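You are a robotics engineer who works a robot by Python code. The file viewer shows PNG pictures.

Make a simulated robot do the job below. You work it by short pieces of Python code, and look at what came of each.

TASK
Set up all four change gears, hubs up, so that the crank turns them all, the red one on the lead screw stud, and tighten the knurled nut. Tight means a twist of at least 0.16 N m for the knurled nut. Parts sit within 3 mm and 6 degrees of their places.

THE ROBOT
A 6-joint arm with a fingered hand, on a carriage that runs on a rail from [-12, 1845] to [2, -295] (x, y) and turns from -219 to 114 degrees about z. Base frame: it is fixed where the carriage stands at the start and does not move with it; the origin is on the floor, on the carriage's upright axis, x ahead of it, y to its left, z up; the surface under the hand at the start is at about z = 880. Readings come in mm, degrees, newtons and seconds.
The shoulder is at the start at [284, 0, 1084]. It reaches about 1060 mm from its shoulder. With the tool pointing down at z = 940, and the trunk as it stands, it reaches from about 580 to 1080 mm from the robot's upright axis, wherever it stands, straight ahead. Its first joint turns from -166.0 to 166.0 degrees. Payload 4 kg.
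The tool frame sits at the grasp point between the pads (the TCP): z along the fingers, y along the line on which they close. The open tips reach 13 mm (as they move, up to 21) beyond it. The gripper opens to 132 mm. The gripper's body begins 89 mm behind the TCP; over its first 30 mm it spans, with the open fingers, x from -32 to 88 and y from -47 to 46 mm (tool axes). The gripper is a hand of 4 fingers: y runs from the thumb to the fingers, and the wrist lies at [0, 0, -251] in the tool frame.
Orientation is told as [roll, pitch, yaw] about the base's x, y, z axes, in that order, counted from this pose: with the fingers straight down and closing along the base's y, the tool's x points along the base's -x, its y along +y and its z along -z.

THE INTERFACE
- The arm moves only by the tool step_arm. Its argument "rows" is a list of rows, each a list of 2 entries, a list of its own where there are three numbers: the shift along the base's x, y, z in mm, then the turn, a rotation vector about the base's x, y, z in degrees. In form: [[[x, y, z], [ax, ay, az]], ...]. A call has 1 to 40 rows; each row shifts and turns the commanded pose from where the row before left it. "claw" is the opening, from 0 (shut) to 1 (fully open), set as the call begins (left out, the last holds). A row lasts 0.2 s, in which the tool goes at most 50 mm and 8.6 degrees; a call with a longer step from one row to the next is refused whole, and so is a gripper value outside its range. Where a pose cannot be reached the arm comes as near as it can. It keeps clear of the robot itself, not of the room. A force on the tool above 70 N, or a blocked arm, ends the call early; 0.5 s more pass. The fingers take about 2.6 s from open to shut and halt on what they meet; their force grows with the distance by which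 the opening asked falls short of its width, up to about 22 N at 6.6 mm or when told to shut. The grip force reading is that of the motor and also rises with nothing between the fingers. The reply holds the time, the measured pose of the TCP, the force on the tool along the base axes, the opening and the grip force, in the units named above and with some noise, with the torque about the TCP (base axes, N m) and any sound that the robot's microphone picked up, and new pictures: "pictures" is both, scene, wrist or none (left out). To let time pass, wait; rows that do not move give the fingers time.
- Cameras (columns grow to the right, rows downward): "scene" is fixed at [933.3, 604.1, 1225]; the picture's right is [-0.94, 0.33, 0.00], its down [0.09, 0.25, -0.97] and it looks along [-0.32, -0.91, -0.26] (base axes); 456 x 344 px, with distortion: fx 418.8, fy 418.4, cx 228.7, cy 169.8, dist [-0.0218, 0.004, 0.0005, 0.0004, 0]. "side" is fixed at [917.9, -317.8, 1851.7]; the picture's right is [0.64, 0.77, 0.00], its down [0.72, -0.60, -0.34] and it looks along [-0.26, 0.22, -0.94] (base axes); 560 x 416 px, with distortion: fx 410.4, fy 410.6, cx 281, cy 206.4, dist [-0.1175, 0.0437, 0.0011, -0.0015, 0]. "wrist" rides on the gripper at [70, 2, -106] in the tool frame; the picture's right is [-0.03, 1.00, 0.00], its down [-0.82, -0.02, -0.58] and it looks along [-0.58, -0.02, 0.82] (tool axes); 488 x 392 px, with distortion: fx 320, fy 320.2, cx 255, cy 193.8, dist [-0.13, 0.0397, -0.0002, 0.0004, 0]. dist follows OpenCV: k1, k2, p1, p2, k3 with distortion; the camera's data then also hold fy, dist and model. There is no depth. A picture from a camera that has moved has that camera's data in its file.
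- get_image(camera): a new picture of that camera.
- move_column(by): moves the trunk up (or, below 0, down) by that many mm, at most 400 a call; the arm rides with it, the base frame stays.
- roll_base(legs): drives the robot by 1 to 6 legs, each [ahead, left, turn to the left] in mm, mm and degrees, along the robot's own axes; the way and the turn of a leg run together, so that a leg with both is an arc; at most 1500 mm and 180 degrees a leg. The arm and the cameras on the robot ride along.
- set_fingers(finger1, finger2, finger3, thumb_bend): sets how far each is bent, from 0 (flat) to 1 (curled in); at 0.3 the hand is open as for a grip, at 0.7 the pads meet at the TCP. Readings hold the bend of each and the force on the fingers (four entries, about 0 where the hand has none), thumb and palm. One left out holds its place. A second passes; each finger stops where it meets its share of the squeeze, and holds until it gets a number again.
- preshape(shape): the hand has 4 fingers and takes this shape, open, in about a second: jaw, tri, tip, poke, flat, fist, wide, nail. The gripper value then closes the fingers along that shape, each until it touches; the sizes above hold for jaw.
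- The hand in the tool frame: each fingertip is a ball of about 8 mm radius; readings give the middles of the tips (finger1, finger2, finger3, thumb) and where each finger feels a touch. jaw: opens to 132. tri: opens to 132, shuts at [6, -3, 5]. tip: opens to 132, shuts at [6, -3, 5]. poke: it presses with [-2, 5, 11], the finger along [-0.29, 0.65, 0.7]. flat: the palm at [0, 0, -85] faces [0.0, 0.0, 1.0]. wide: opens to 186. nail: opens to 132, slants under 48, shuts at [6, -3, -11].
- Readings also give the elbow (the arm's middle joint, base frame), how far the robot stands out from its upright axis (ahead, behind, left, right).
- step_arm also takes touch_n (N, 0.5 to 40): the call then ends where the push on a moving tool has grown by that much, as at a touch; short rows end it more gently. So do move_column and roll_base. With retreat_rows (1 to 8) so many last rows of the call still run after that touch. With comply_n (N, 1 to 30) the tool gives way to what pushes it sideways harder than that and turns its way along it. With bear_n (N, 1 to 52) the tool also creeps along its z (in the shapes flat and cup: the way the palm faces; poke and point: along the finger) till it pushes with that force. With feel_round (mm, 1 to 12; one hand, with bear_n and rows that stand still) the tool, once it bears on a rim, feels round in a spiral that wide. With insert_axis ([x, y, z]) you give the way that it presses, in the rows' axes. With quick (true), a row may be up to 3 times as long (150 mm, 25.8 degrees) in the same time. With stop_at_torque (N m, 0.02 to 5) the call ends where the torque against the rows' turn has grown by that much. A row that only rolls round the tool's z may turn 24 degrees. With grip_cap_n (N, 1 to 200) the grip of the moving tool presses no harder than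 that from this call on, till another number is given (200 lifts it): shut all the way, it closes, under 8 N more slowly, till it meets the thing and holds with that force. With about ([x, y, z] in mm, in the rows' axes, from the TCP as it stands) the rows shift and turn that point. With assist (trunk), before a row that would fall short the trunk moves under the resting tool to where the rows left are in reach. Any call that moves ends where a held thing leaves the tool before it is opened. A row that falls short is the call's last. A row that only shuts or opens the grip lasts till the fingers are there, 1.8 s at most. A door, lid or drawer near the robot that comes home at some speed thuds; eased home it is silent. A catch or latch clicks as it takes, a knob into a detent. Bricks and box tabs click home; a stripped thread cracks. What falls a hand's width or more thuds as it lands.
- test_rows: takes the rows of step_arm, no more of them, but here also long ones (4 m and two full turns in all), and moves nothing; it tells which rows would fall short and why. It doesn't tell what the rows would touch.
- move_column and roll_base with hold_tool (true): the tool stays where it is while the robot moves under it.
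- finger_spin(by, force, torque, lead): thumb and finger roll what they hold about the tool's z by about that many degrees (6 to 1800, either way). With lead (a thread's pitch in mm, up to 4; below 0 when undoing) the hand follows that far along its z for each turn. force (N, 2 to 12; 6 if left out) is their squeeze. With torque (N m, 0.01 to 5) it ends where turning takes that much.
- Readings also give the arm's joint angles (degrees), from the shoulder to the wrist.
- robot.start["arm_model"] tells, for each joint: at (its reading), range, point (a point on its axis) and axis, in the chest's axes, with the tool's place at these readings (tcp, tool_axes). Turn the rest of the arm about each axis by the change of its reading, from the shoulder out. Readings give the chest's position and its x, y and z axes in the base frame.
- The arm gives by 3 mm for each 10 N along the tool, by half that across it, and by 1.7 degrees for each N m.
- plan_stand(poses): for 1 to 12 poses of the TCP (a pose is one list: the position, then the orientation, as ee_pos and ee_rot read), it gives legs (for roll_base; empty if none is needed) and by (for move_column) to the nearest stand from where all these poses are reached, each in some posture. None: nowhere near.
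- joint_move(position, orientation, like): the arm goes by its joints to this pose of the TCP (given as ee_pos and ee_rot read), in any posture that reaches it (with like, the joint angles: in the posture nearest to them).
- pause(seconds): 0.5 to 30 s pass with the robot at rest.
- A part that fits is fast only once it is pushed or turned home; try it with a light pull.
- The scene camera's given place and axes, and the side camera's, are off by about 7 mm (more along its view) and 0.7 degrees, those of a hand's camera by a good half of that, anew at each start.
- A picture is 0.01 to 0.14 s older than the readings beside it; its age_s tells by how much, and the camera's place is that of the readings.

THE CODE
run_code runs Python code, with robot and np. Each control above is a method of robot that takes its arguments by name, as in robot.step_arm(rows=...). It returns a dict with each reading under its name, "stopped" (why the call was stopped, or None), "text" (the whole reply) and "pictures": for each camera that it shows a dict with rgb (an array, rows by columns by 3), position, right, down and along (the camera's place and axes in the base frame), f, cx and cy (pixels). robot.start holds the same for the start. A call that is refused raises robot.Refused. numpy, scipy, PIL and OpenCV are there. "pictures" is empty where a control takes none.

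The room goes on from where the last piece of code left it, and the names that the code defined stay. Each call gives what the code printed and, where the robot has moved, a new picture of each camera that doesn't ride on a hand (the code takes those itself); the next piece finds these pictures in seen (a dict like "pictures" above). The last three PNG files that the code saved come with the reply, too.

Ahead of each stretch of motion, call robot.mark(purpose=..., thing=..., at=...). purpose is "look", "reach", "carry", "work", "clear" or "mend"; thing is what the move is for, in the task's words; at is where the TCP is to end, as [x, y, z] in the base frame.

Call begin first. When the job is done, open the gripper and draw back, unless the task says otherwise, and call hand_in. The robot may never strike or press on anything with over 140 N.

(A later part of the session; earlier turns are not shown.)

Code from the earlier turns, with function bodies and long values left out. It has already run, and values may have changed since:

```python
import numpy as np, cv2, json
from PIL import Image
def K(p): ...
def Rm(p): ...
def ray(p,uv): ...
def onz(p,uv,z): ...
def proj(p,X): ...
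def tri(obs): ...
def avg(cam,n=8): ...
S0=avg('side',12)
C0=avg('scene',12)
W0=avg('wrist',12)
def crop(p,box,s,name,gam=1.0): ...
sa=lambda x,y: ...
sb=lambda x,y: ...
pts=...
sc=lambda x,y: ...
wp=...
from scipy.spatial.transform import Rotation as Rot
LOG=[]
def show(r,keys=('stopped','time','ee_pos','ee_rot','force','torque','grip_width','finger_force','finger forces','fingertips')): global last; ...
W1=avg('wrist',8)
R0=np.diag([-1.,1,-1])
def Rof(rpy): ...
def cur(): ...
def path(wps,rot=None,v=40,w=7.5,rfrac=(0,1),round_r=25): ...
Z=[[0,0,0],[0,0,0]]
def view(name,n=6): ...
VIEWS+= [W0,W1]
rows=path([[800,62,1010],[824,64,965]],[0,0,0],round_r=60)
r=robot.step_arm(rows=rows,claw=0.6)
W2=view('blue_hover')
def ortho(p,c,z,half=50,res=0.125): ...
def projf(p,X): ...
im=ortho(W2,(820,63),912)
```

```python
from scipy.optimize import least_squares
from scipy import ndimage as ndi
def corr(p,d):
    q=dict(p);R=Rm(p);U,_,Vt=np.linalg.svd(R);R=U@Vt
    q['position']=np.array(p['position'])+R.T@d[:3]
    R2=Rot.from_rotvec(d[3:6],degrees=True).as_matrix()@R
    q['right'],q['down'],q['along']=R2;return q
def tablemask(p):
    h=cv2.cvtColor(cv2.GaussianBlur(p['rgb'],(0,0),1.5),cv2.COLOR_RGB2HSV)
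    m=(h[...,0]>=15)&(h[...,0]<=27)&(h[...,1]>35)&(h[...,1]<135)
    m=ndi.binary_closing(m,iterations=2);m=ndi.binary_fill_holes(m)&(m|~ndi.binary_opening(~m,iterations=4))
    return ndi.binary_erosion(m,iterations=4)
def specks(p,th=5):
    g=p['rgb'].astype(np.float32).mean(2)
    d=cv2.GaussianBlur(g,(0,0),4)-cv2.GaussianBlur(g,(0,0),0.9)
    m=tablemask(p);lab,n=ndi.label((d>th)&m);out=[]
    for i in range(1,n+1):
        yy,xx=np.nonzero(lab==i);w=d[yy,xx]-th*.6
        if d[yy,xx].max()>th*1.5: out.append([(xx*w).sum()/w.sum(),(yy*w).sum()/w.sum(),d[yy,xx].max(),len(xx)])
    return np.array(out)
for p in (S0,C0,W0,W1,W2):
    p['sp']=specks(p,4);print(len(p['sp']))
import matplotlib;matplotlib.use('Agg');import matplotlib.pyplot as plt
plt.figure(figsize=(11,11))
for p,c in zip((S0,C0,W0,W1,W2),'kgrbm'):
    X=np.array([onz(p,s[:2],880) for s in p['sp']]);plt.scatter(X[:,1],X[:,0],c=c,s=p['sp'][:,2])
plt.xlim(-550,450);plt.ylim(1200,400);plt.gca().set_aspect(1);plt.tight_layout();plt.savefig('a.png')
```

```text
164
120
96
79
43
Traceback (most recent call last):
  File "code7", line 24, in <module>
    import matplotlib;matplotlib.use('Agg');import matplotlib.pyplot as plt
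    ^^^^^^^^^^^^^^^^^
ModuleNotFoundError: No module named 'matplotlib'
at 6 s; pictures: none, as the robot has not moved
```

```python
def patch(p,c,z,half,res):
    n=int(2*half/res)+1; g=(np.arange(n)-(n-1)/2)*res
    XX,YY=np.meshgrid(g,g,indexing='ij')
    X=np.c_[c[0]+XX.ravel(),c[1]+YY.ravel(),np.full(n*n,z)]
    uv=projf(p,X).astype(np.float32).reshape(n,n,2)
    if 'gray' not in p: p['gray']=np.log(p['rgb'].astype(np.float32).mean(2)+5);p['mask']=tablemask(p).astype(np.float32)
    return cv2.remap(p['gray'],uv[...,0],uv[...,1],cv2.INTER_CUBIC),cv2.remap(p['mask'],uv[...,0],uv[...,1],cv2.INTER_NEAREST)
def prep(p):
    if 'gray' not in p: p['gray']=np.log(p['rgb'].astype(np.float32).mean(2)+5);p['mask']=tablemask(p).astype(np.float32)
def match(pa,pb,c,z,half=14,srch=14,res=0.5):
    for p in(pa,pb):
        if (np.r_[c[:2],z]-p['position'])@p['along']<30: return None
        cc=(np.r_[c[:2],z]-p['position'])@Rm(p).T
        if np.hypot(*cc[:2])/cc[2]>1.15: return None
    A,ma=patch(pa,c,z,half,res);B,mb=patch(pb,c,z,half+srch,res)
    if ma.mean()<.97: return None
    s=lambda p:np.linalg.norm(np.r_[c[:2],z]-p['position'])/p['f']/res*.55
    sa_,sb_=s(pa),s(pb);m=max(sa_,sb_)*1.1
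    A=cv2.GaussianBlur(A,(0,0),np.sqrt(m*m-sa_**2));B=cv2.GaussianBlur(B,(0,0),np.sqrt(m*m-sb_**2))
    A=A-cv2.GaussianBlur(A,(0,0),12);B=B-cv2.GaussianBlur(B,(0,0),12)
    r=cv2.matchTemplate(B,A,cv2.TM_CCOEFF_NORMED);i,j=np.unravel_index(r.argmax(),r.shape)
    if not(0<i<r.shape[0]-1 and 0<j<r.shape[1]-1): return None
    if mb[i:i+A.shape[0],j:j+A.shape[1]].mean()<.97: return None
    f=lambda a,b,c:0.5*(a-c)/(a-2*b+c)
    d=(np.array([i+f(*r[i-1:i+2,j]),j+f(*r[i,j-1:j+2])])-(r.shape[0]-1)/2)*res
    return d,r[i,j]
for p in (S0,C0,W0,W1,W2): prep(p)
S0['name']='side';C0['name']='scene'
TR=[]  # tracks: dict(obs={name:uv}, X, table)
for ref in (W2,W1,W0):
    for s in ref['sp']:
        if s[2]<7: continue
        X=onz(ref,s[:2],880)
        if not(400<X[0]<1150) or any(np.linalg.norm(X-t['X'])<14 for t in TR): continue
        obs={ref['name']:s[:2]}
        for q in (W2,W1,W0,S0,C0):
            if q is ref: continue
            m=match(ref,q,X,880,srch=22)
            if m and m[1]>.72: obs[q['name']]=projf(q,X+np.r_[m[0],0])[0]
        if len(obs)>1: TR.append(dict(obs=obs,X=X,table=True))
print(len(TR))
CAM={p['name']:p for p in (S0,C0,W0,W1,W2)}
for t in TR: print(t['X'][:2].round(),{k:(onz(CAM[k],uv,880)-t['X'])[:2].round(1).tolist() for k,uv in t['obs'].items()})
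```

```text
50
[952. 127.] {'blue_hover': [0.0, 0.0], 'w1': [-4.5, -1.9], 'w0': [-4.1, -1.2], 'side': [10.3, 5.2]}
[952.  11.] {'blue_hover': [0.0, 0.0], 'w1': [-4.4, -3.5], 'w0': [-3.7, -3.1], 'side': [11.5, 0.8], 'scene': [2.3, -4.3]}
[987. 142.] {'blue_hover': [0.0, 0.0], 'w1': [-3.5, -1.5], 'w0': [-3.3, -1.2], 'side': [11.6, 6.2]}
[1005.  -22.] {'blue_hover': [0.0, 0.0], 'w1': [-3.1, -3.8], 'w0': [-4.6, -3.4], 'side': [13.5, 0.2], 'scene': [3.8, -4.4]}
[1016.  110.] {'blue_hover': [0.0, 0.0], 'w1': [-3.0, -2.2], 'w0': [-2.8, -1.8], 'side': [13.1, 5.0]}
[1044.  107.] {'blue_hover': [0.0, 0.0], 'w1': [-3.2, -2.2], 'w0': [-2.5, -1.7], 'side': [14.4, 5.2]}
[1048.  142.] {'blue_hover': [0.0, 0.0], 'w1': [-3.3, -1.5], 'w0': [-2.0, -1.1], 'side': [14.1, 7.3]}
[508.  69.] {'w1': [0.0, 0.0], 'side': [5.5, 0.7], 'scene': [-0.7, -8.0]}
[510.  45.] {'w1': [0.0, 0.0], 'side': [5.7, 0.2], 'scene': [-0.5, -8.3]}
[524. 165.] {'w1': [0.0, 0.0], 'w0': [-0.5, 0.6], 'side': [4.6, 2.8], 'scene': [-1.9, -7.1]}
[525. -25.] {'w1': [0.0, 0.0], 'w0': [-0.5, 0.3], 'side': [6.8, -1.2], 'scene': [0.6, -7.9]}
[541.  76.] {'w1': [0.0, 0.0], 'w0': [-0.5, 0.4], 'side': [6.1, 0.8], 'scene': [-0.4, -7.6]}
[563.   8.] {'w1': [0.0, 0.0], 'w0': [-0.5, 0.3], 'side': [6.9, 0.5], 'scene': [0.6, -7.6]}
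[584.  58.] {'w1': [0.0, 0.0], 'w0': [-0.5, 0.4], 'side': [6.6, 1.4], 'scene': [0.5, -6.4]}
[588.  34.] {'w1': [0.0, 0.0], 'w0': [-0.5, 0.5], 'side': [6.9, 1.0], 'scene': [0.7, -6.5]}
[623. -34.] {'w1': [0.0, 0.0], 'w0': [-0.4, 0.2], 'side': [8.5, -0.2], 'scene': [2.2, -6.3]}
[649. 133.] {'w1': [0.0, 0.0], 'w0': [-0.3, 0.6], 'side': [6.8, 3.8], 'scene': [0.9, -5.2]}
[669. 170.] {'w1': [0.0, 0.0], 'w0': [-0.0, 0.7], 'side': [8.4, 4.4], 'scene': [0.7, -4.9]}
[672.  21.] {'w1': [0.0, 0.0], 'w0': [-0.2, 0.2], 'side': [8.8, 1.8], 'scene': [2.5, -5.2]}
[720. -35.] {'w1': [0.0, 0.0], 'w0': [-0.4, 0.3], 'side': [10.2, 1.0], 'scene': [3.6, -4.6]}
[749. -24.] {'w1': [0.0, 0.0], 'w0': [-0.4, 0.1], 'side': [10.8, 1.4], 'scene': [4.5, -3.4]}
[754. 174.] {'w1': [0.0, 0.0], 'w0': [-0.3, 0.6], 'side': [9.0, 6.0]}
[772. 107.] {'w1': [0.0, 0.0], 'w0': [-0.3, 0.5]}
[854. -26.] {'w1': [0.0, 0.0], 'w0': [-0.2, 0.3], 'side': [13.6, 2.4], 'scene': [5.6, -2.1]}
[893. 173.] {'w1': [0.0, 0.0], 'w0': [-0.3, 0.5], 'side': [12.3, 7.5]}
[908. 152.] {'w1': [0.0, 0.0], 'w0': [0.3, 0.4], 'side': [13.2, 7.1]}
[ 955. -141.] {'w1': [0.0, 0.0], 'w0': [-0.2, 0.1], 'side': [17.2, 1.0], 'scene': [7.6, 0.1]}
[980. -65.] {'w1': [0.0, 0.0], 'w0': [-1.4, 0.1], 'side': [15.5, 3.1], 'scene': [6.1, 0.7]}
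[998. 255.] {'w1': [0.0, 0.0], 'w0': [1.5, 1.0]}
[1015.  252.] {'w1': [0.0, 0.0], 'w0': [0.9, 0.3], 'side': [15.9, 10.9]}
[1010.   36.] {'w1': [0.0, 0.0], 'blue_hover': [3.5, 2.8], 'w0': [-0.2, 0.1], 'side': [17.0, 5.6], 'scene': [6.9, 0.1]}
[1055.  256.] {'w1': [0.0, 0.0], 'w0': [0.6, 0.8], 'side': [17.3, 12.1]}
[1054. -149.] {'w1': [0.0, 0.0], 'w0': [-1.2, 0.5], 'side': [18.9, 1.7], 'scene': [7.8, 1.8]}
[1051.  -72.] {'w1': [0.0, 0.0], 'w0': [-0.9, 0.2], 'side': [18.2, 3.2]}
[1071.   19.] {'w1': [0.0, 0.0], 'blue_hover': [1.5, 3.4], 'w0': [-0.6, 0.4], 'side': [17.7, 5.9]}
[1075.  221.] {'w1': [0.0, 0.0], 'w0': [0.1, 0.5], 'side': [17.5, 11.1]}
[575. 236.] {'w0': [0.0, 0.0], 'side': [5.4, 3.8], 'scene': [-1.7, -6.8]}
[632. 204.] {'w0': [0.0, 0.0], 'side': [6.7, 4.5], 'scene': [-0.2, -6.0]}
[654. -44.] {'w0': [0.0, 0.0], 'w1': [0.2, -0.1], 'side': [9.2, -0.2], 'scene': [2.8, -5.8]}
[738. 214.] {'w0': [0.0, 0.0], 'side': [8.8, 5.4]}
[751. 287.] {'w0': [0.0, 0.0], 'side': [8.3, 6.8]}
[ 750. -190.] {'w0': [0.0, 0.0], 'side': [13.4, -1.9], 'scene': [6.1, -2.5]}
[763. -67.] {'w0': [0.0, 0.0], 'w1': [0.9, -0.7], 'side': [12.6, 0.1], 'scene': [5.6, -3.7]}
[768. 247.] {'w0': [0.0, 0.0], 'side': [9.3, 6.5]}
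[801. 248.] {'w0': [0.0, 0.0], 'side': [9.7, 7.3]}
[855. 251.] {'w0': [0.0, 0.0], 'side': [10.7, 8.3]}
[870. 264.] {'w0': [0.0, 0.0], 'side': [11.2, 8.8]}
[ 933. -211.] {'w0': [0.0, 0.0], 'side': [17.1, -0.9], 'scene': [7.7, 0.3]}
[1012.  274.] {'w0': [0.0, 0.0], 'side': [14.9, 11.2]}
[1064.  281.] {'w0': [0.0, 0.0], 'side': [16.7, 11.8]}
at 6 s; pictures: none, as the robot has not moved
```

```python
FIX=['side','scene']
def addpt(name,obs,sig=0.35):
    global TR
    TR=[t for t in TR if t.get('name')!=name]
    X,_=tri([(CAM[k],uv) for k,uv in obs.items()])
    TR.append(dict(obs=obs,X=X,table=False,name=name,sig=sig))
for k in pts:
    o={'side':sa(*pts[k][0]),'scene':sb(*pts[k][1])}
    if k in wp:o['w0']=sc(*wp[k])
    addpt(k,o,0.6)
def addobs(name,cam,uv):
    t=[t for t in TR if t.get('name')==name][0];t['obs'][cam]=np.array(uv,float)
for k,b in[('blue',(570,548)),('orange',(124,121)),('s1',(212,362)),('c1',(329,415)),('c2',(277,180))]: addobs(k,'w1',sc(*b))
addobs('blue','blue_hover',(175+(556+.5)/7-.5,35+(682+.5)/7-.5))
EXTRA=[]
def BA(pv=0.25,rv=0.06,verbose=True):
    global CAL,ZT,CC
    wn=[n for n in CAM if n not in FIX]
    nv=len(wn);o0=19+6*nv
    x0=np.zeros(o0);x0[18]=880
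    idx=[];xs=[]
    for t in TR: idx.append(o0+len(xs));xs+=list(t['X'][:2] if t['table'] else t['X'])
    x0=np.r_[x0,xs];idx=np.array(idx);tab=np.array([t['table'] for t in TR])
    O={n:[(i,t['obs'][n],t.get('sig',0.3)) for i,t in enumerate(TR) if n in t['obs']] for n in CAM}
    O={n:(np.array([a[0] for a in v]),np.array([a[1] for a in v],float),np.array([a[2] for a in v])) for n,v in O.items() if v}
    def cams(x):
        C={'side':corr(CAM['side'],x[6:12]),'scene':corr(CAM['scene'],x[12:18])}
        for i,n in enumerate(wn): C[n]=corr(CAM[n],x[:6]+x[19+6*i:25+6*i])
        return C
    def XX(x): return np.c_[x[idx],x[idx+1],np.where(tab,x[18],x[np.minimum(idx+2,len(x)-1)])]
    def f(x):
        C=cams(x);X=XX(x);res=[]
        for n,(i,uv,s) in O.items():
            e=((projf(C[n],X[i])-uv)/s[:,None]).ravel();res.append(e/(1+(e/2)**2)**.25)
        res+=[x[:3]/3,x[3:6]/.4,x[6:9]/6,x[9:12]/.6,x[12:15]/6,x[15:18]/.6,(x[19:o0].reshape(-1,6)/np.r_[[pv]*3,[rv]*3]).ravel()]
        for g in EXTRA: res.append(np.atleast_1d(g(C,x,dict((t.get('name'),X[i]) for i,t in enumerate(TR)))))
        return np.concatenate(res)
    s=least_squares(f,x0,method='lm');x=s.x;CC=cams(x);CAL=x[:6].copy();ZT=x[18];X=XX(x)
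    sd=np.sqrt(np.diag(np.linalg.inv(s.jac.T@s.jac)))
    for i,t in enumerate(TR): t['X']=X[i]
    if verbose:
        print('wrist',x[:6].round(2),sd[:6].round(2));print('side',x[6:12].round(2));print('scene',x[12:18].round(2));print('table',x[18].round(2),sd[18].round(2))
        for i,n in enumerate(wn): print(n,x[19+6*i:25+6*i].round(2))
        print({n:round(float(np.sqrt(np.mean((projf(CC[n],X[i])-uv)**2))),2) for n,(i,uv,s_) in O.items()})
        for i,t in enumerate(TR):
            if not t['table']: print(t['name'],X[i].round(1),sd[idx[i]:idx[i]+3].round(1))
    return x
x=BA()
```

```text
wrist [-2.65  0.79 -1.47  0.2  -0.22  0.2 ] [2.49 2.49 2.48 0.07 0.09 0.11]
side [-1.31 -2.02  4.92  0.06  0.2  -0.35]
scene [-1.11  5.48 -9.39 -0.16 -0.09 -0.4 ]
table 875.95 2.63
w0 [-0.03  0.1  -0.3   0.08  0.02  0.03]
w1 [ 0.05  0.07  0.34 -0.04 -0.02 -0.02]
blue_hover [-0.04 -0.16 -0.05 -0.03  0.   -0.  ]
{'side': 0.13, 'scene': 0.23, 'w0': 0.16, 'w1': 0.12, 'blue_hover': 0.09}
blue [829.2  63.8 908.2] [2.5 2.5 2.7]
red [ 776.8 -293.8  898.4] [2.8 2.9 3.1]
orange [ 529.8 -163.4  897.9] [2.6 2.7 2.9]
nut [ 836.  -182.5  890.3] [2.7 2.7 2.9]
spacer [ 890.6 -349.3  898.1] [2.8 3.  3.1]
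yellow [ 819.5 -424.8  896.8] [2.9 3.  3.2]
knob [ 807.4 -448.2  925.4] [2.9 3.  3.2]
s1 [ 658.2 -144.4  918. ] [2.6 2.6 2.8]
s2 [ 633.6 -187.9  918. ] [2.6 2.7 2.9]
s3 [ 660.9 -252.5  931.6] [2.8 2.9 3. ]
s4 [ 636.1 -312.1  944.3] [2.7 2.8 2.9]
c1 [718.1 -94.5 889.9] [2.6 2.6 2.8]
c2 [566.9 -95.7 888. ] [2.6 2.6 3. ]
c3 [ 572.5 -379.8  890.6] [2.9 3.1 3.2]
c4 [ 718.2 -378.3  890.6] [2.8 3.  3.2]
at 6 s; pictures: none, as the robot has not moved
```

```python
def toolpt(p,t): return p['ee'][0]+Rof(p['ee'][1])@np.array(t,float)
def over(p,curves,box,s,name,gam=.7,cols=None):
    im=Image.fromarray((255*(p['rgb']/255.)**gam).astype(np.uint8)).crop(box); im=np.array(im.resize((im.width*s,im.height*s),Image.BICUBIC))
    for i,c in enumerate(curves):
        uv=(projf(p,c)-np.array(box[:2])+.5)*s-.5
        for u in uv:
            if np.all(np.abs(u)<5000): cv2.circle(im,(int(round(u[0]*4)),int(round(u[1]*4))),4,(255,0,0) if cols is None else cols[i],-1,cv2.LINE_AA,2)
    Image.fromarray(im).save(name)
def ballc(p,X,r=8):
    d=X-p['position'];d/=np.linalg.norm(d);a=np.cross(d,[0,0,1.]);a/=np.linalg.norm(a);b=np.cross(d,a);t=np.linspace(0,2*np.pi,40)[:,None]
    return X+r*(a*np.cos(t)+b*np.sin(t))
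def circ(c,z,r,n=48):
    t=np.linspace(0,2*np.pi,n,endpoint=False);return np.c_[c[0]+r*np.cos(t),c[1]+r*np.sin(t),np.full(n,z)]
p=CC['blue_hover']
T=[[18,47.7,5],[-18,47.7,5],[-18,-47.7,5],[18,-47.7,5]]
over(p,[ballc(p,toolpt(p,t)) for t in T],(80,90,450,270),3,'a.png')
p=CC['w1']
T=[[18,74,5],[-18,74,5],[-18,-74,5],[18,-74,5]]
over(p,[ballc(p,toolpt(p,t)) for t in T],(20,90,488,270),3,'b.png')
crop(CAM['scene']|{'rgb':avg('scene',8)['rgb']},(130,200,230,320),8,'c.png',.7)
```

```text
at 6 s; pictures: a.png, b.png, c.png
```

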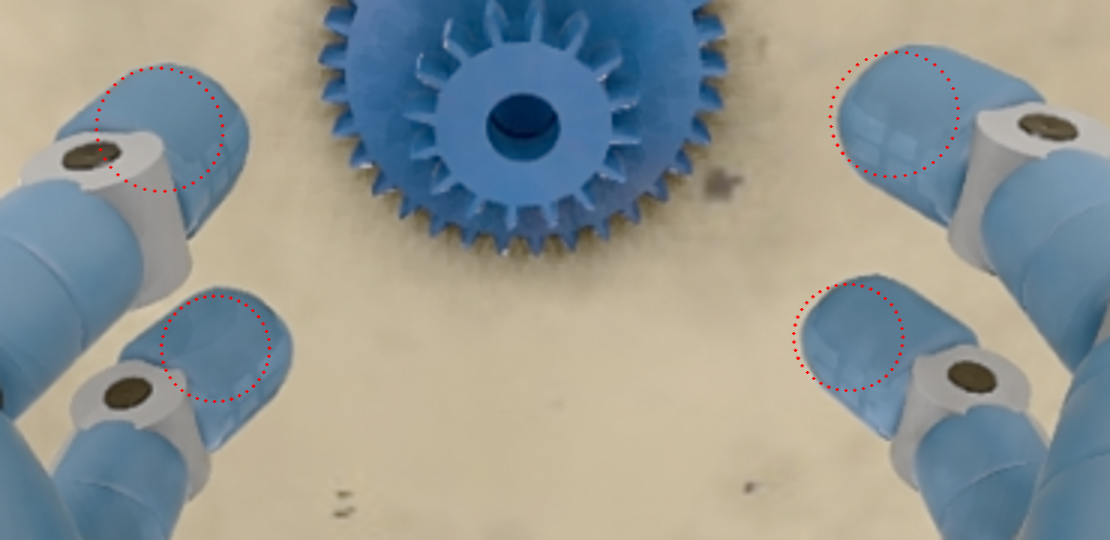

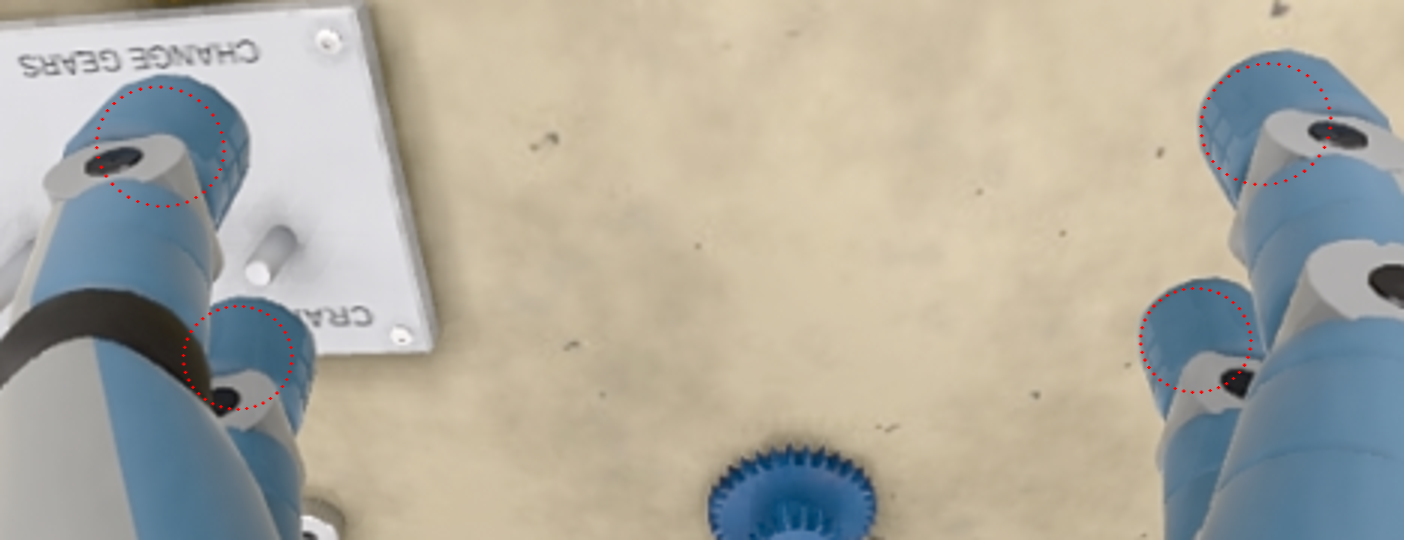

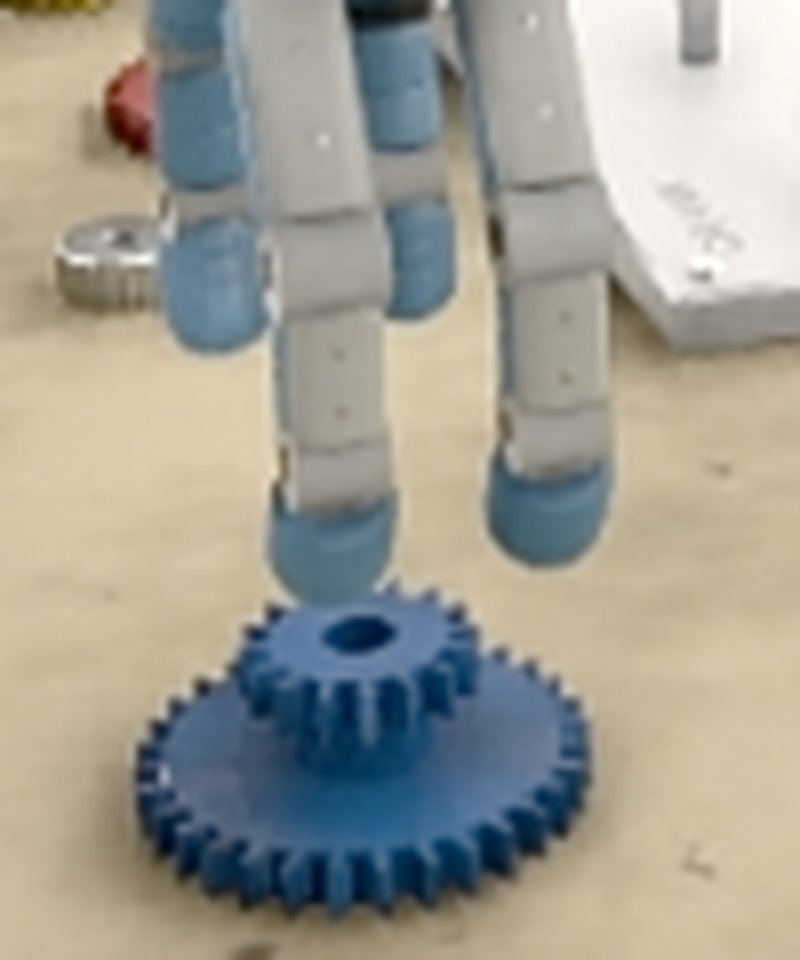

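```python
ee2=W2['ee']
def tipcon(C,x,X):
    p=C['scene'];res=[]
    for t,uv in zip([[18,47.7,5],[-18,47.7,5],[-18,-47.7,5]],[(548,568),(333,605),(213,353)]):
        P=ee2[0]+Rof(ee2[1])@np.array(t);u=projf(p,P)[0];d=(P-p['position'])@p['along']
        o=np.array([130+(uv[0]+.5)/8-.5,200+(uv[1]+.5)/8-.5-8.5*p['f']/d])
        res+=list((u-o)*d/p['f']/1.2)
    return np.r_[res,(x[0]+4.55)/.4,(x[1]-.8)/1.0]
EXTRA=[tipcon]
x=BA()
def edgefit(p,c,z,r,sign=0,arc=(0,360),win=1.5,n=72,ch=None):
    """edge points near a horizontal circle; returns pixel points"""
    g=p['rgb'].astype(np.float32);g=g.mean(2) if ch is None else g@np.array(ch,np.float32);out=[]
    for a in np.radians(np.linspace(arc[0],arc[1],n,endpoint=False)):
        rr=r+np.linspace(-win,win,41);X=np.c_[c[0]+rr*np.cos(a),c[1]+rr*np.sin(a),np.full(41,z)];uv=projf(p,X)
        v=ndi.map_coordinates(g,[uv[:,1],uv[:,0]],order=3,prefilter=False,mode='nearest');d=np.gradient(v);d=np.abs(d) if sign==0 else d*sign
        i=d.argmax()
        if 0<i<40: out.append(np.r_[uv[i],d[i]])
    return np.array(out)
def circfit(p,c,z,r,it=3,**k):
    for _ in range(it):
        e=edgefit(p,c,z,r,**k);Q=np.array([onz(p,u[:2],z)[:2] for u in e])
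        s=least_squares(lambda x:np.hypot(*(Q-x[:2]).T)-x[2],[c[0],c[1],r],loss='cauchy',f_scale=.15);c=s.x[:2];r=s.x[2]
    return np.r_[c,z],r,np.median(np.abs(s.fun))
def PT(n): return [t for t in TR if t.get('name')==n][0]['X'].copy()
p=CC['blue_hover'];b=PT('blue')
print(circfit(p,b,b[2],6.8,sign=1));print(circfit(p,b,b[2],16.5))
for h in(20,22,24,26): print(h,circfit(p,b,b[2]-h,36.8,arc=(100,260)))
over(p,[circ(b,b[2],6.8),circ(b,b[2],16.9),circ(b,b[2]-24,36.9),circ(b,b[2]-29,42.5)],(175,35,335,185),7,'a.png')
```

```text
wrist [-4.6   1.14 -5.99  0.22 -0.19  0.18] [0.39 0.69 1.08 0.06 0.08 0.11]
side [-4.04 -4.24  2.42  0.05  0.22 -0.38]
scene [ 0.19  0.22 -6.71 -0.14 -0.14 -0.4 ]
table 880.64 0.76
w0 [-0.01  0.1  -0.25  0.07  0.01  0.03]
w1 [ 0.06  0.1   0.32 -0.04 -0.03 -0.02]
blue_hover [-0.1  -0.17 -0.11 -0.02  0.02 -0.01]
{'side': 0.13, 'scene': 0.23, 'w0': 0.16, 'w1': 0.13, 'blue_hover': 0.12}
blue [826.5  61.7 912.8] [0.8 0.7 1. ]
red [ 773.9 -295.3  902.9] [1.4 1.6 1.8]
orange [ 527.3 -165.   902.5] [1.  1.1 1.4]
nut [ 833.1 -184.3  895. ] [1.2 1.2 1.4]
spacer [ 887.5 -350.8  902.6] [1.5 1.7 1.8]
yellow [ 816.4 -426.2  901.3] [1.6 1.8 2. ]
knob [ 804.4 -449.6  929.8] [1.6 1.7 2. ]
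s1 [ 655.6 -146.1  922.6] [1.  1.  1.3]
s2 [ 631.  -189.6  922.5] [1.1 1.1 1.4]
s3 [ 658.2 -254.   936.1] [1.5 1.6 1.7]
s4 [ 633.4 -313.6  948.8] [1.2 1.4 1.5]
c1 [715.4 -96.4 894.6] [1.  0.9 1.3]
c2 [564.4 -97.5 892.6] [1.  0.9 1.6]
c3 [ 569.8 -381.1  895.2] [1.8 1.8 2. ]
c4 [ 715.3 -379.8  895.2] [1.6 1.7 2. ]
(array([826.86389237,  61.76422291, 912.83317076]), np.float64(6.880001033153883), np.float64(0.006815596497849352))
(array([826.82298776,  61.78044946, 912.83317076]), np.float64(16.557636325651806), np.float64(0.07632988315623734))
20 (array([826.20925581,  61.83089231, 892.83317076]), np.float64(36.16142943760211), np.float64(0.08212898934939261))
22 (array([827.00396794,  61.80291216, 890.83317076]), np.float64(36.54789658275534), np.float64(0.07667140201555256))
24 (array([827.78926827,  61.77480246, 888.83317076]), np.float64(36.9266397378684), np.float64(0.08506881227043195))
26 (array([828.59802235,  61.75695164, 886.83317076]), np.float64(37.32172107328852), np.float64(0.09592920758572632))
at 6 s; pictures: a.png
```

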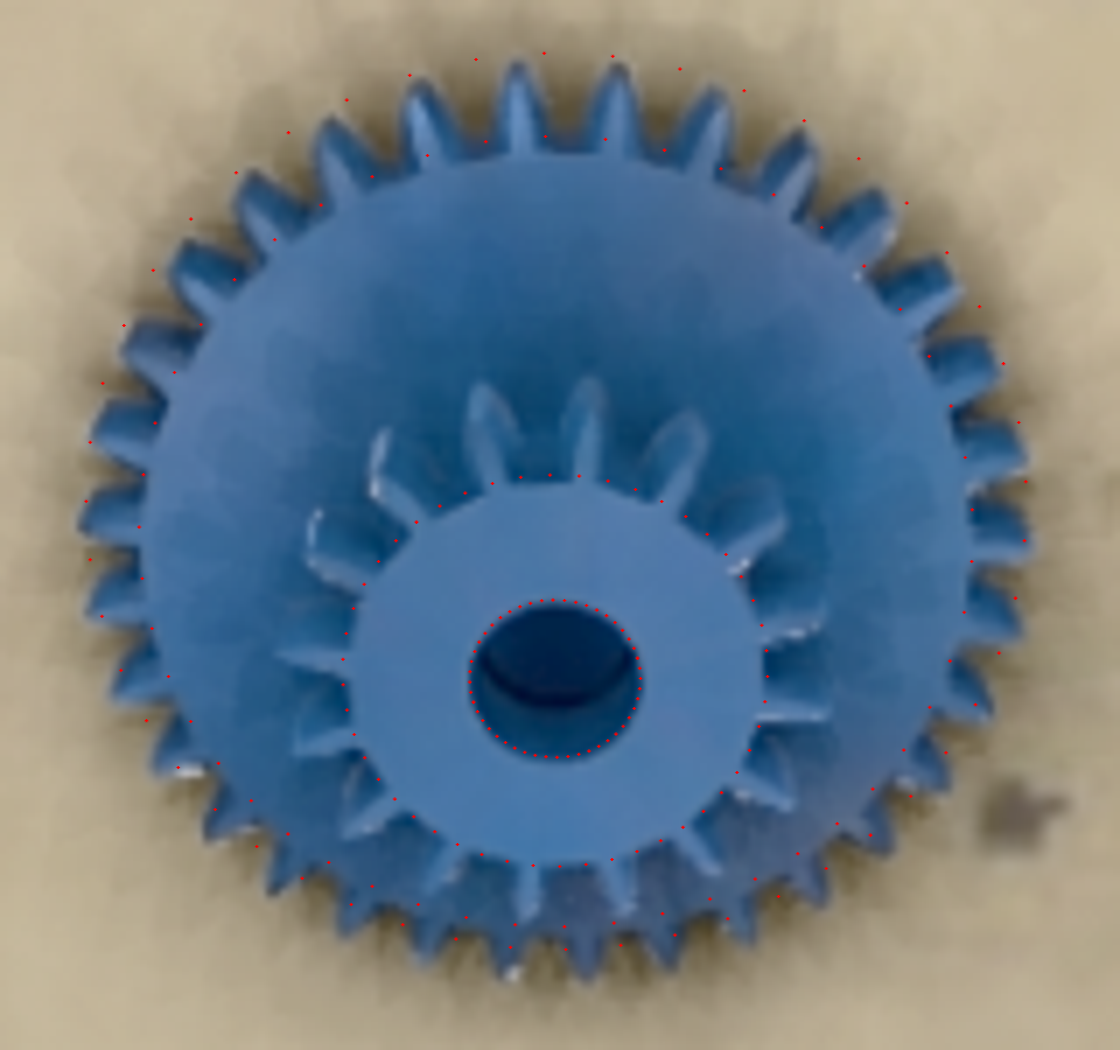

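```python
robot.mark(purpose='reach',thing='blue change gear',at=[826.9,61.8,912])
r=robot.step_arm(rows=path([[826.9,61.8,935],[826.9,61.8,912]],[0,0,0],v=16),claw=0.45);show(r)
W3=view('blue_down');CAM['blue_down']=W3
p=corr(W3,CAL);print(circfit(p,[826.9,61.8],912.8,6.8,sign=1))
crop(W3,(0,0,488,392),2,'c.png',.8)
```

```text
stopped: None | time: 6.8 | ee_pos: [827.4, 62.1, 912.3] | ee_rot: [0.0, 0.1, 0.1] | force: [0.5, 0.6, 0.5] | torque: [-0.02, 0.0, 0.02] | grip_width: 58.4 | finger_force: 0.0 | finger forces: [0.1, 0.0, 0.1, 0.0, 0.0, 0.1] | fingertips: [[18.4, 37.2, 4.4], [-17.7, 37.2, 5.0], [-17.7, -37.1, 5.5], [17.0, -36.8, 5.0]]
(array([828.00835323,  61.92129321, 912.8       ]), np.float64(6.634024505241096), np.float64(0.3677214576438699))
at 7 s; pictures: scene, side, c.png
```

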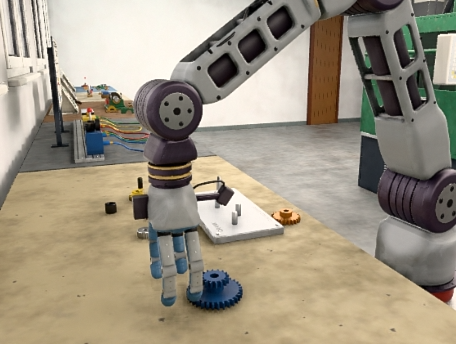

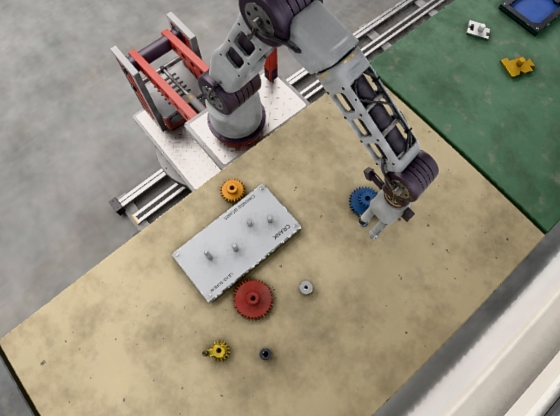

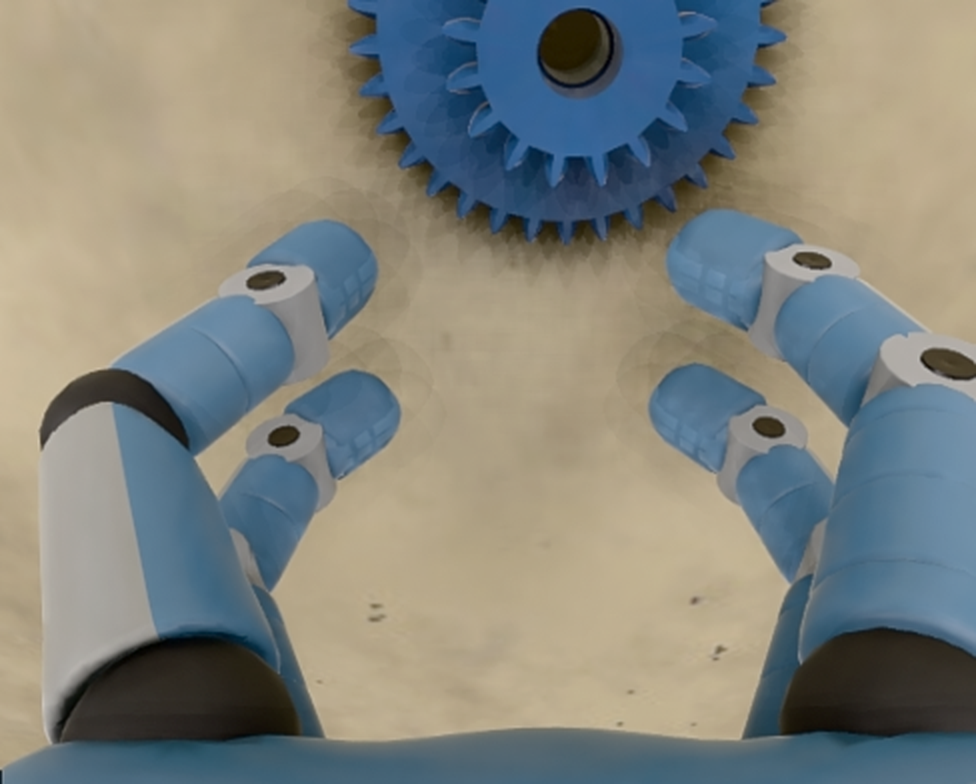

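```python
print(last['text'])
p=corr(W3,CAL);g=onz(p,sc(580,52),912.8);print(g)
print(circfit(p,g,912.8,6.8,sign=1));print(circfit(p,g,912.8,16.5,arc=(-90,90)))
S1=avg('side',8);C1=avg('scene',8)
d=np.abs(S1['rgb'].astype(int)-S0['rgb'].astype(int)).max(2)
Image.fromarray(np.clip(d*4,0,255).astype(np.uint8)).resize((1120,832)).save('a.png')
crop(C1,(130,220,260,330),8,'b.png',.7)
r=robot.get_image(camera='wrist');print(r['text'])
```

```text
time: 6.8
ee_pos: [827.4, 62.1, 912.3]
ee_rot: [0.0, 0.1, 0.1]
force: [0.5, 0.6, 0.5]
torque: [-0.02, 0.0, 0.02]
grip_width: 58.4
finger_force: 0.0
shape: tri
bend: [0.52, 0.52, 0.53, 0.52]
finger forces: [0.1, 0.0, 0.1, 0.0, 0.0, 0.1]
fingertips: [[18.4, 37.2, 4.4], [-17.7, 37.2, 5.0], [-17.7, -37.1, 5.5], [17.0, -36.8, 5.0]]
joint angles: [-6.9, 20.6, 0.0, 104.9, 0.0, 54.6, -83.2]
elbow: [499.4, 18.5, 1350.4]
joints allow a turn about the tool's z of: [250.0, -90.0]
trunk travel left (down, up): [-280.0, 348.0]
robot x, y, heading: [2.3, 1.6, -0.2]
stands out: [880.0, 300.0, 2075.0, 526.0]
chest position: [315.3, -0.0, 966.1]
chest axes: [[1.0, 0.0, 0.0], [0.0, 1.0, 0.0], [0.0, 0.0, 1.0]]
[769.75608163  69.88582774 912.8       ]
(array([769.25944735,  69.13713758, 912.8       ]), np.float64(6.071549777782761), np.float64(0.1419579199959533))
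(array([770.13054806,  69.81669129, 912.8       ]), np.float64(16.49347375754305), np.float64(0.0709749837333149))
taken
at 7 s; pictures: a.png, b.png
```

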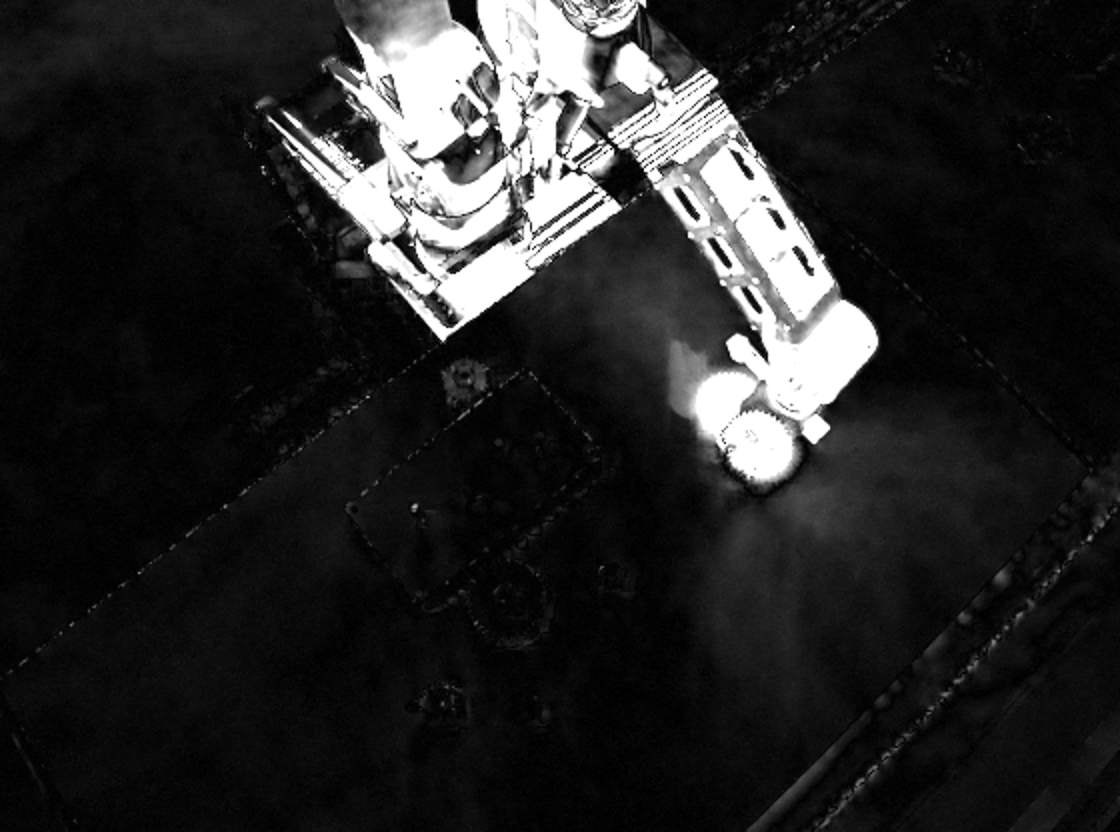

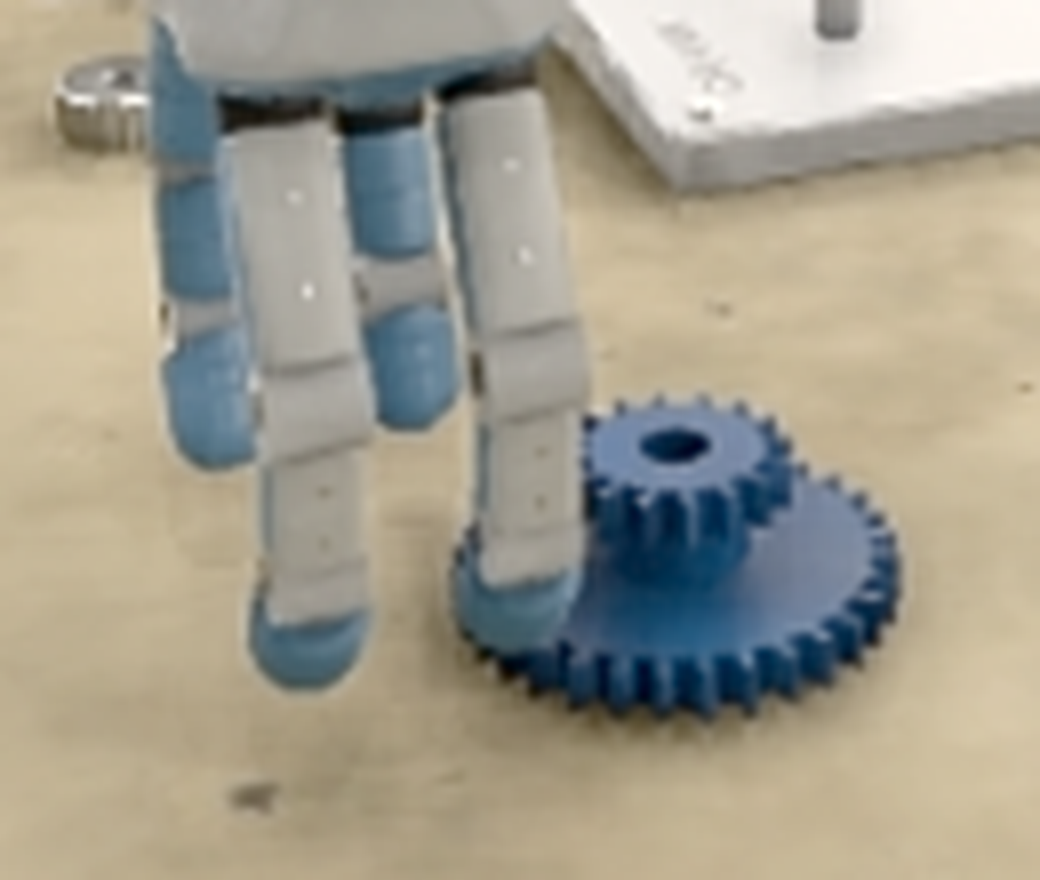

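```python
robot.mark(purpose='mend',thing='blue change gear',at=[770.1,69.8,912])
r=robot.step_arm(rows=path([[815,69.8,913],[770.1,69.8,912]],[0,0,0],v=14,round_r=8),claw=0.53);show(r)
W4=view('blue_down2')
p=corr(W4,CAL);print(circfit(p,[770.1,69.8],912.8,6.8,sign=1));print(circfit(p,[770.1,69.8],912.8,16.5))
crop(W4,(0,0,488,392),2,'c.png',.8)
```

```text
stopped: None | time: 8.4 | ee_pos: [771.0, 70.5, 912.4] | ee_rot: [0.0, -0.3, 0.0] | force: [0.7, -0.1, 0.4] | torque: [0.01, 0.0, 0.01] | grip_width: 69.2 | finger_force: 0.1 | finger forces: [0.0, 0.0, 0.0, 0.0, 0.0, 0.0] | fingertips: [[18.2, 42.9, 5.1], [-18.1, 42.4, 4.9], [-18.3, -42.6, 5.3], [18.7, -42.6, 4.2]]
(array([770.13489578,  70.54093928, 912.8       ]), np.float64(6.987282632446739), np.float64(0.05229670468483549))
(array([770.14155445,  70.56323748, 912.8       ]), np.float64(16.779638208292095), np.float64(0.07033505746885282))
at 8 s; pictures: scene, side, c.png
```

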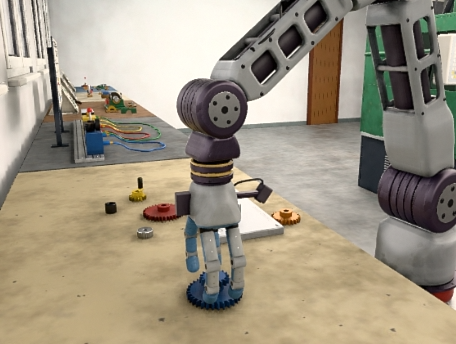

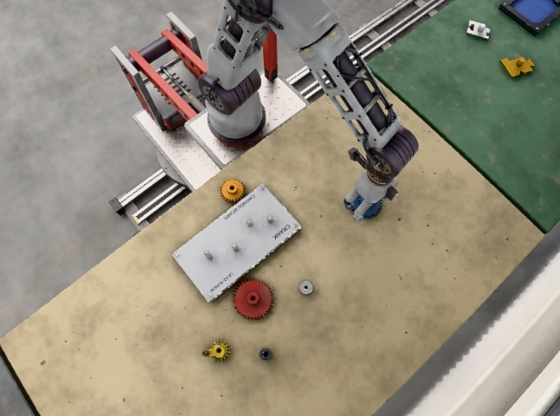

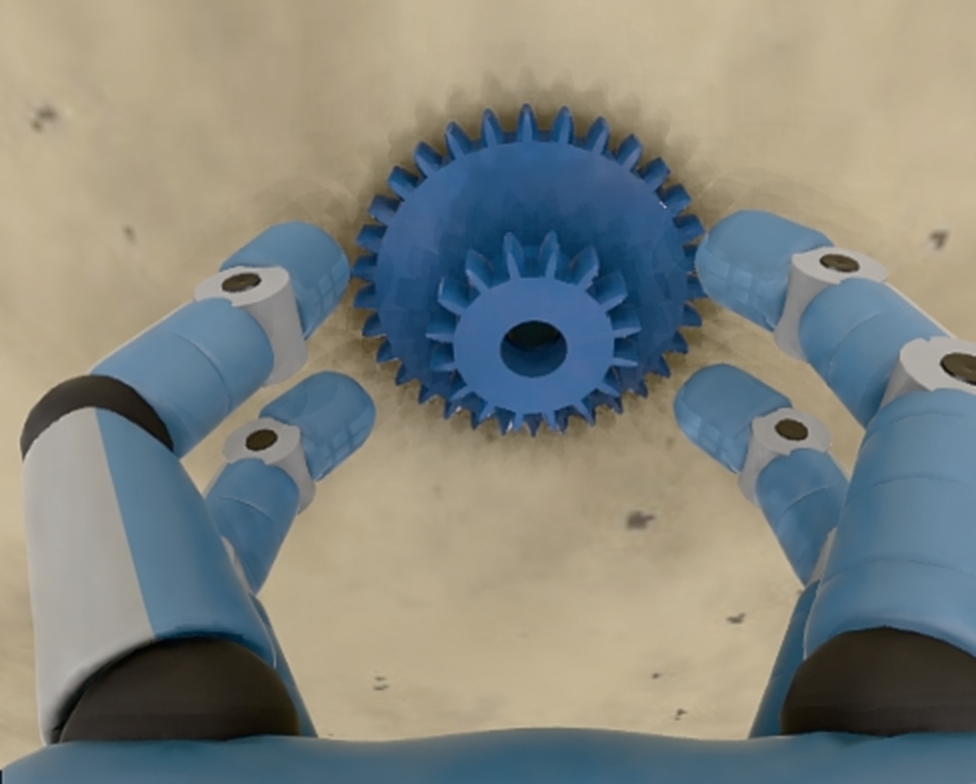

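```python
robot.mark(purpose='reach',thing='blue change gear',at=[770.1,70.5,912])
r=robot.step_arm(rows=[Z],claw=0.0,grip_cap_n=16);show(r);print(r['text'])
W5=view('blue_grip')
p=corr(W5,CAL);print(circfit(p,[770.1,70.5],912.8,6.8,sign=1));print(circfit(p,[770.1,70.5],912.8,16.5))
crop(W5,(0,0,488,392),2,'c.png',.8)
```

```text
stopped: None | time: 10.8 | ee_pos: [771.4, 70.9, 912.2] | ee_rot: [0.0, -0.3, 0.0] | force: [-0.3, 1.0, 0.1] | torque: [0.0, 0.01, 0.0] | grip_width: 26.5 | finger_force: 11.4 | finger forces: [5.0, 5.2, 6.9, 0.0, 2.3, 0.1] | fingertips: [[17.9, 24.5, 4.6], [-17.8, 18.7, 6.0], [-18.2, -16.6, 5.3], [17.4, -18.8, 3.9]]
time: 10.8
ee_pos: [771.4, 70.9, 912.2]
ee_rot: [0.0, -0.3, 0.0]
force: [-0.3, 1.0, 0.1]
mean force: [0.26, 0.33, 0.0]
torque: [0.0, 0.01, 0.0]
grip_width: 26.5
finger_force: 11.4
shape: tri
bend: [0.61, 0.63, 0.65, 0.62]
finger forces: [5.0, 5.2, 6.9, 0.0, 2.3, 0.1]
fingertips: [[17.9, 24.5, 4.6], [-17.8, 18.7, 6.0], [-18.2, -16.6, 5.3], [17.4, -18.8, 3.9]]
touch: [[15.2, 19.3, 5.2], [-16.6, 14.0, 4.5], [-16.4, -12.1, 5.6], [18.9, -13.5, 4.3]]
joint angles: [-8.9, 14.0, 0.0, 114.7, -0.3, 50.9, -81.0]
elbow: [457.5, 22.5, 1368.9]
joints allow a turn about the tool's z of: [250.0, -90.0]
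trunk travel left (down, up): [-280.0, 348.0]
robot x, y, heading: [2.3, 1.6, -0.2]
stands out: [824.0, 300.0, 2075.0, 526.0]
chest position: [315.3, 0.1, 966.0]
chest axes: [[1.0, 0.0001, 0.0], [-0.0001, 1.0, 0.0], [0.0, 0.0, 1.0]]
(array([769.88360676,  69.7990661 , 912.8       ]), np.float64(6.971256614741711), np.float64(0.0037133173721222157))
(array([769.90694553,  69.77098713, 912.8       ]), np.float64(16.768249725757602), np.float64(0.07919789907768227))
at 11 s; pictures: scene, side, c.png
```

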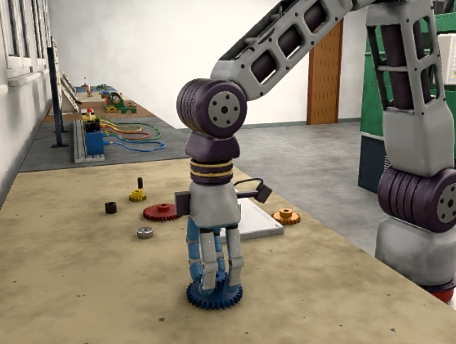

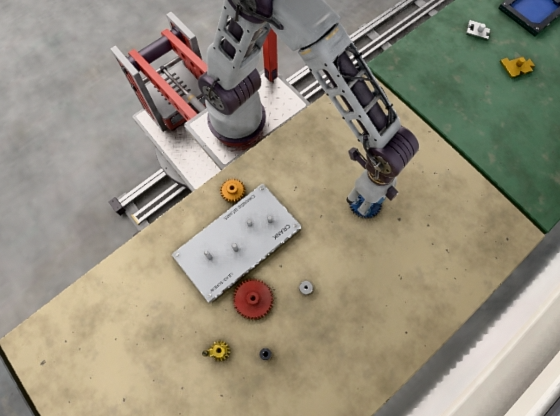

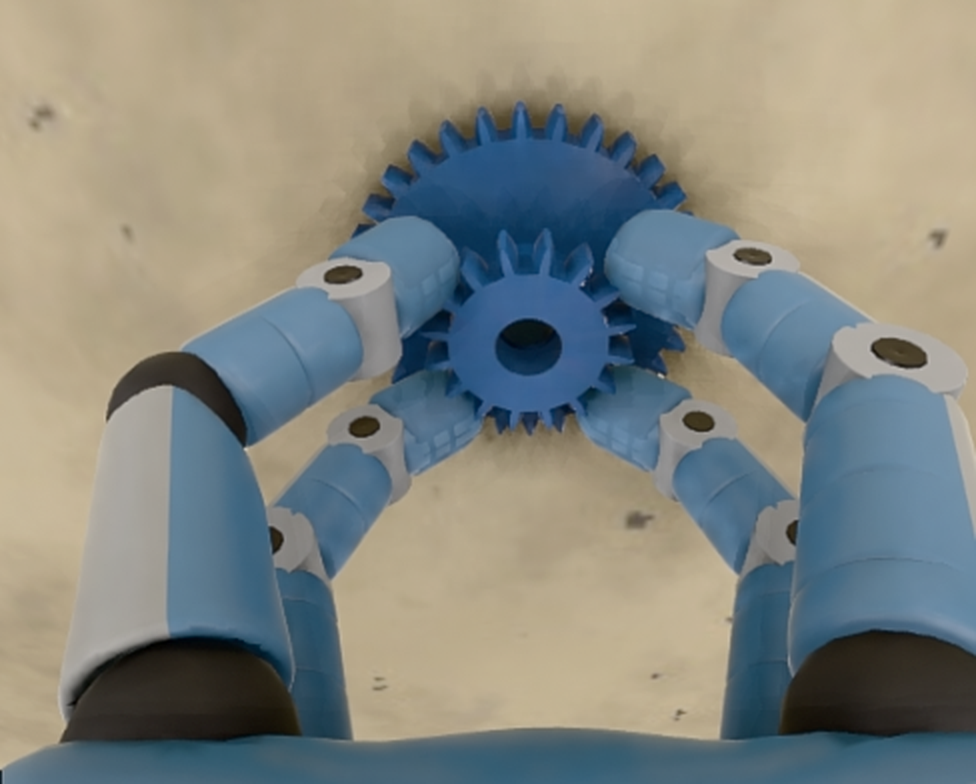

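```python
robot.mark(purpose='carry',thing='blue change gear',at=[658,-254,926])
rows=path([[771,70,975],[659,-150,985]],[0,0,-90],rfrac=(.15,1),v=32,round_r=35)
print(len(rows),robot.test_rows(rows=rows)['text'][:200])
r=robot.step_arm(rows=rows);show(r)
W6=view('s3_app',10)
crop(W6,(0,0,488,392),2,'c.png',.9)
```

```text
15 every row is in reach
fingertips at the last pose, as now bent (base frame): [[682.0, -133.0, 980.0], [677.0, -169.0, 980.0], [641.0, -169.0, 980.0], [639.0, -133.0, 981.0]]
stopped: None | time: 14.3 | ee_pos: [658.9, -151.1, 984.9] | ee_rot: [0.0, 0.0, -90.4] | force: [-0.4, 0.1, -3.6] | torque: [-0.03, 0.02, -0.02] | grip_width: 23.7 | finger_force: 16.0 | finger forces: [14.6, 6.9, 12.0, 0.1, 28.8, 0.1] | fingertips: [[18.2, 20.8, 4.0], [-18.0, 8.2, 1.8], [-17.5, -8.2, 2.6], [18.2, -20.2, 4.0]]
at 14 s; pictures: scene, side, c.png
```

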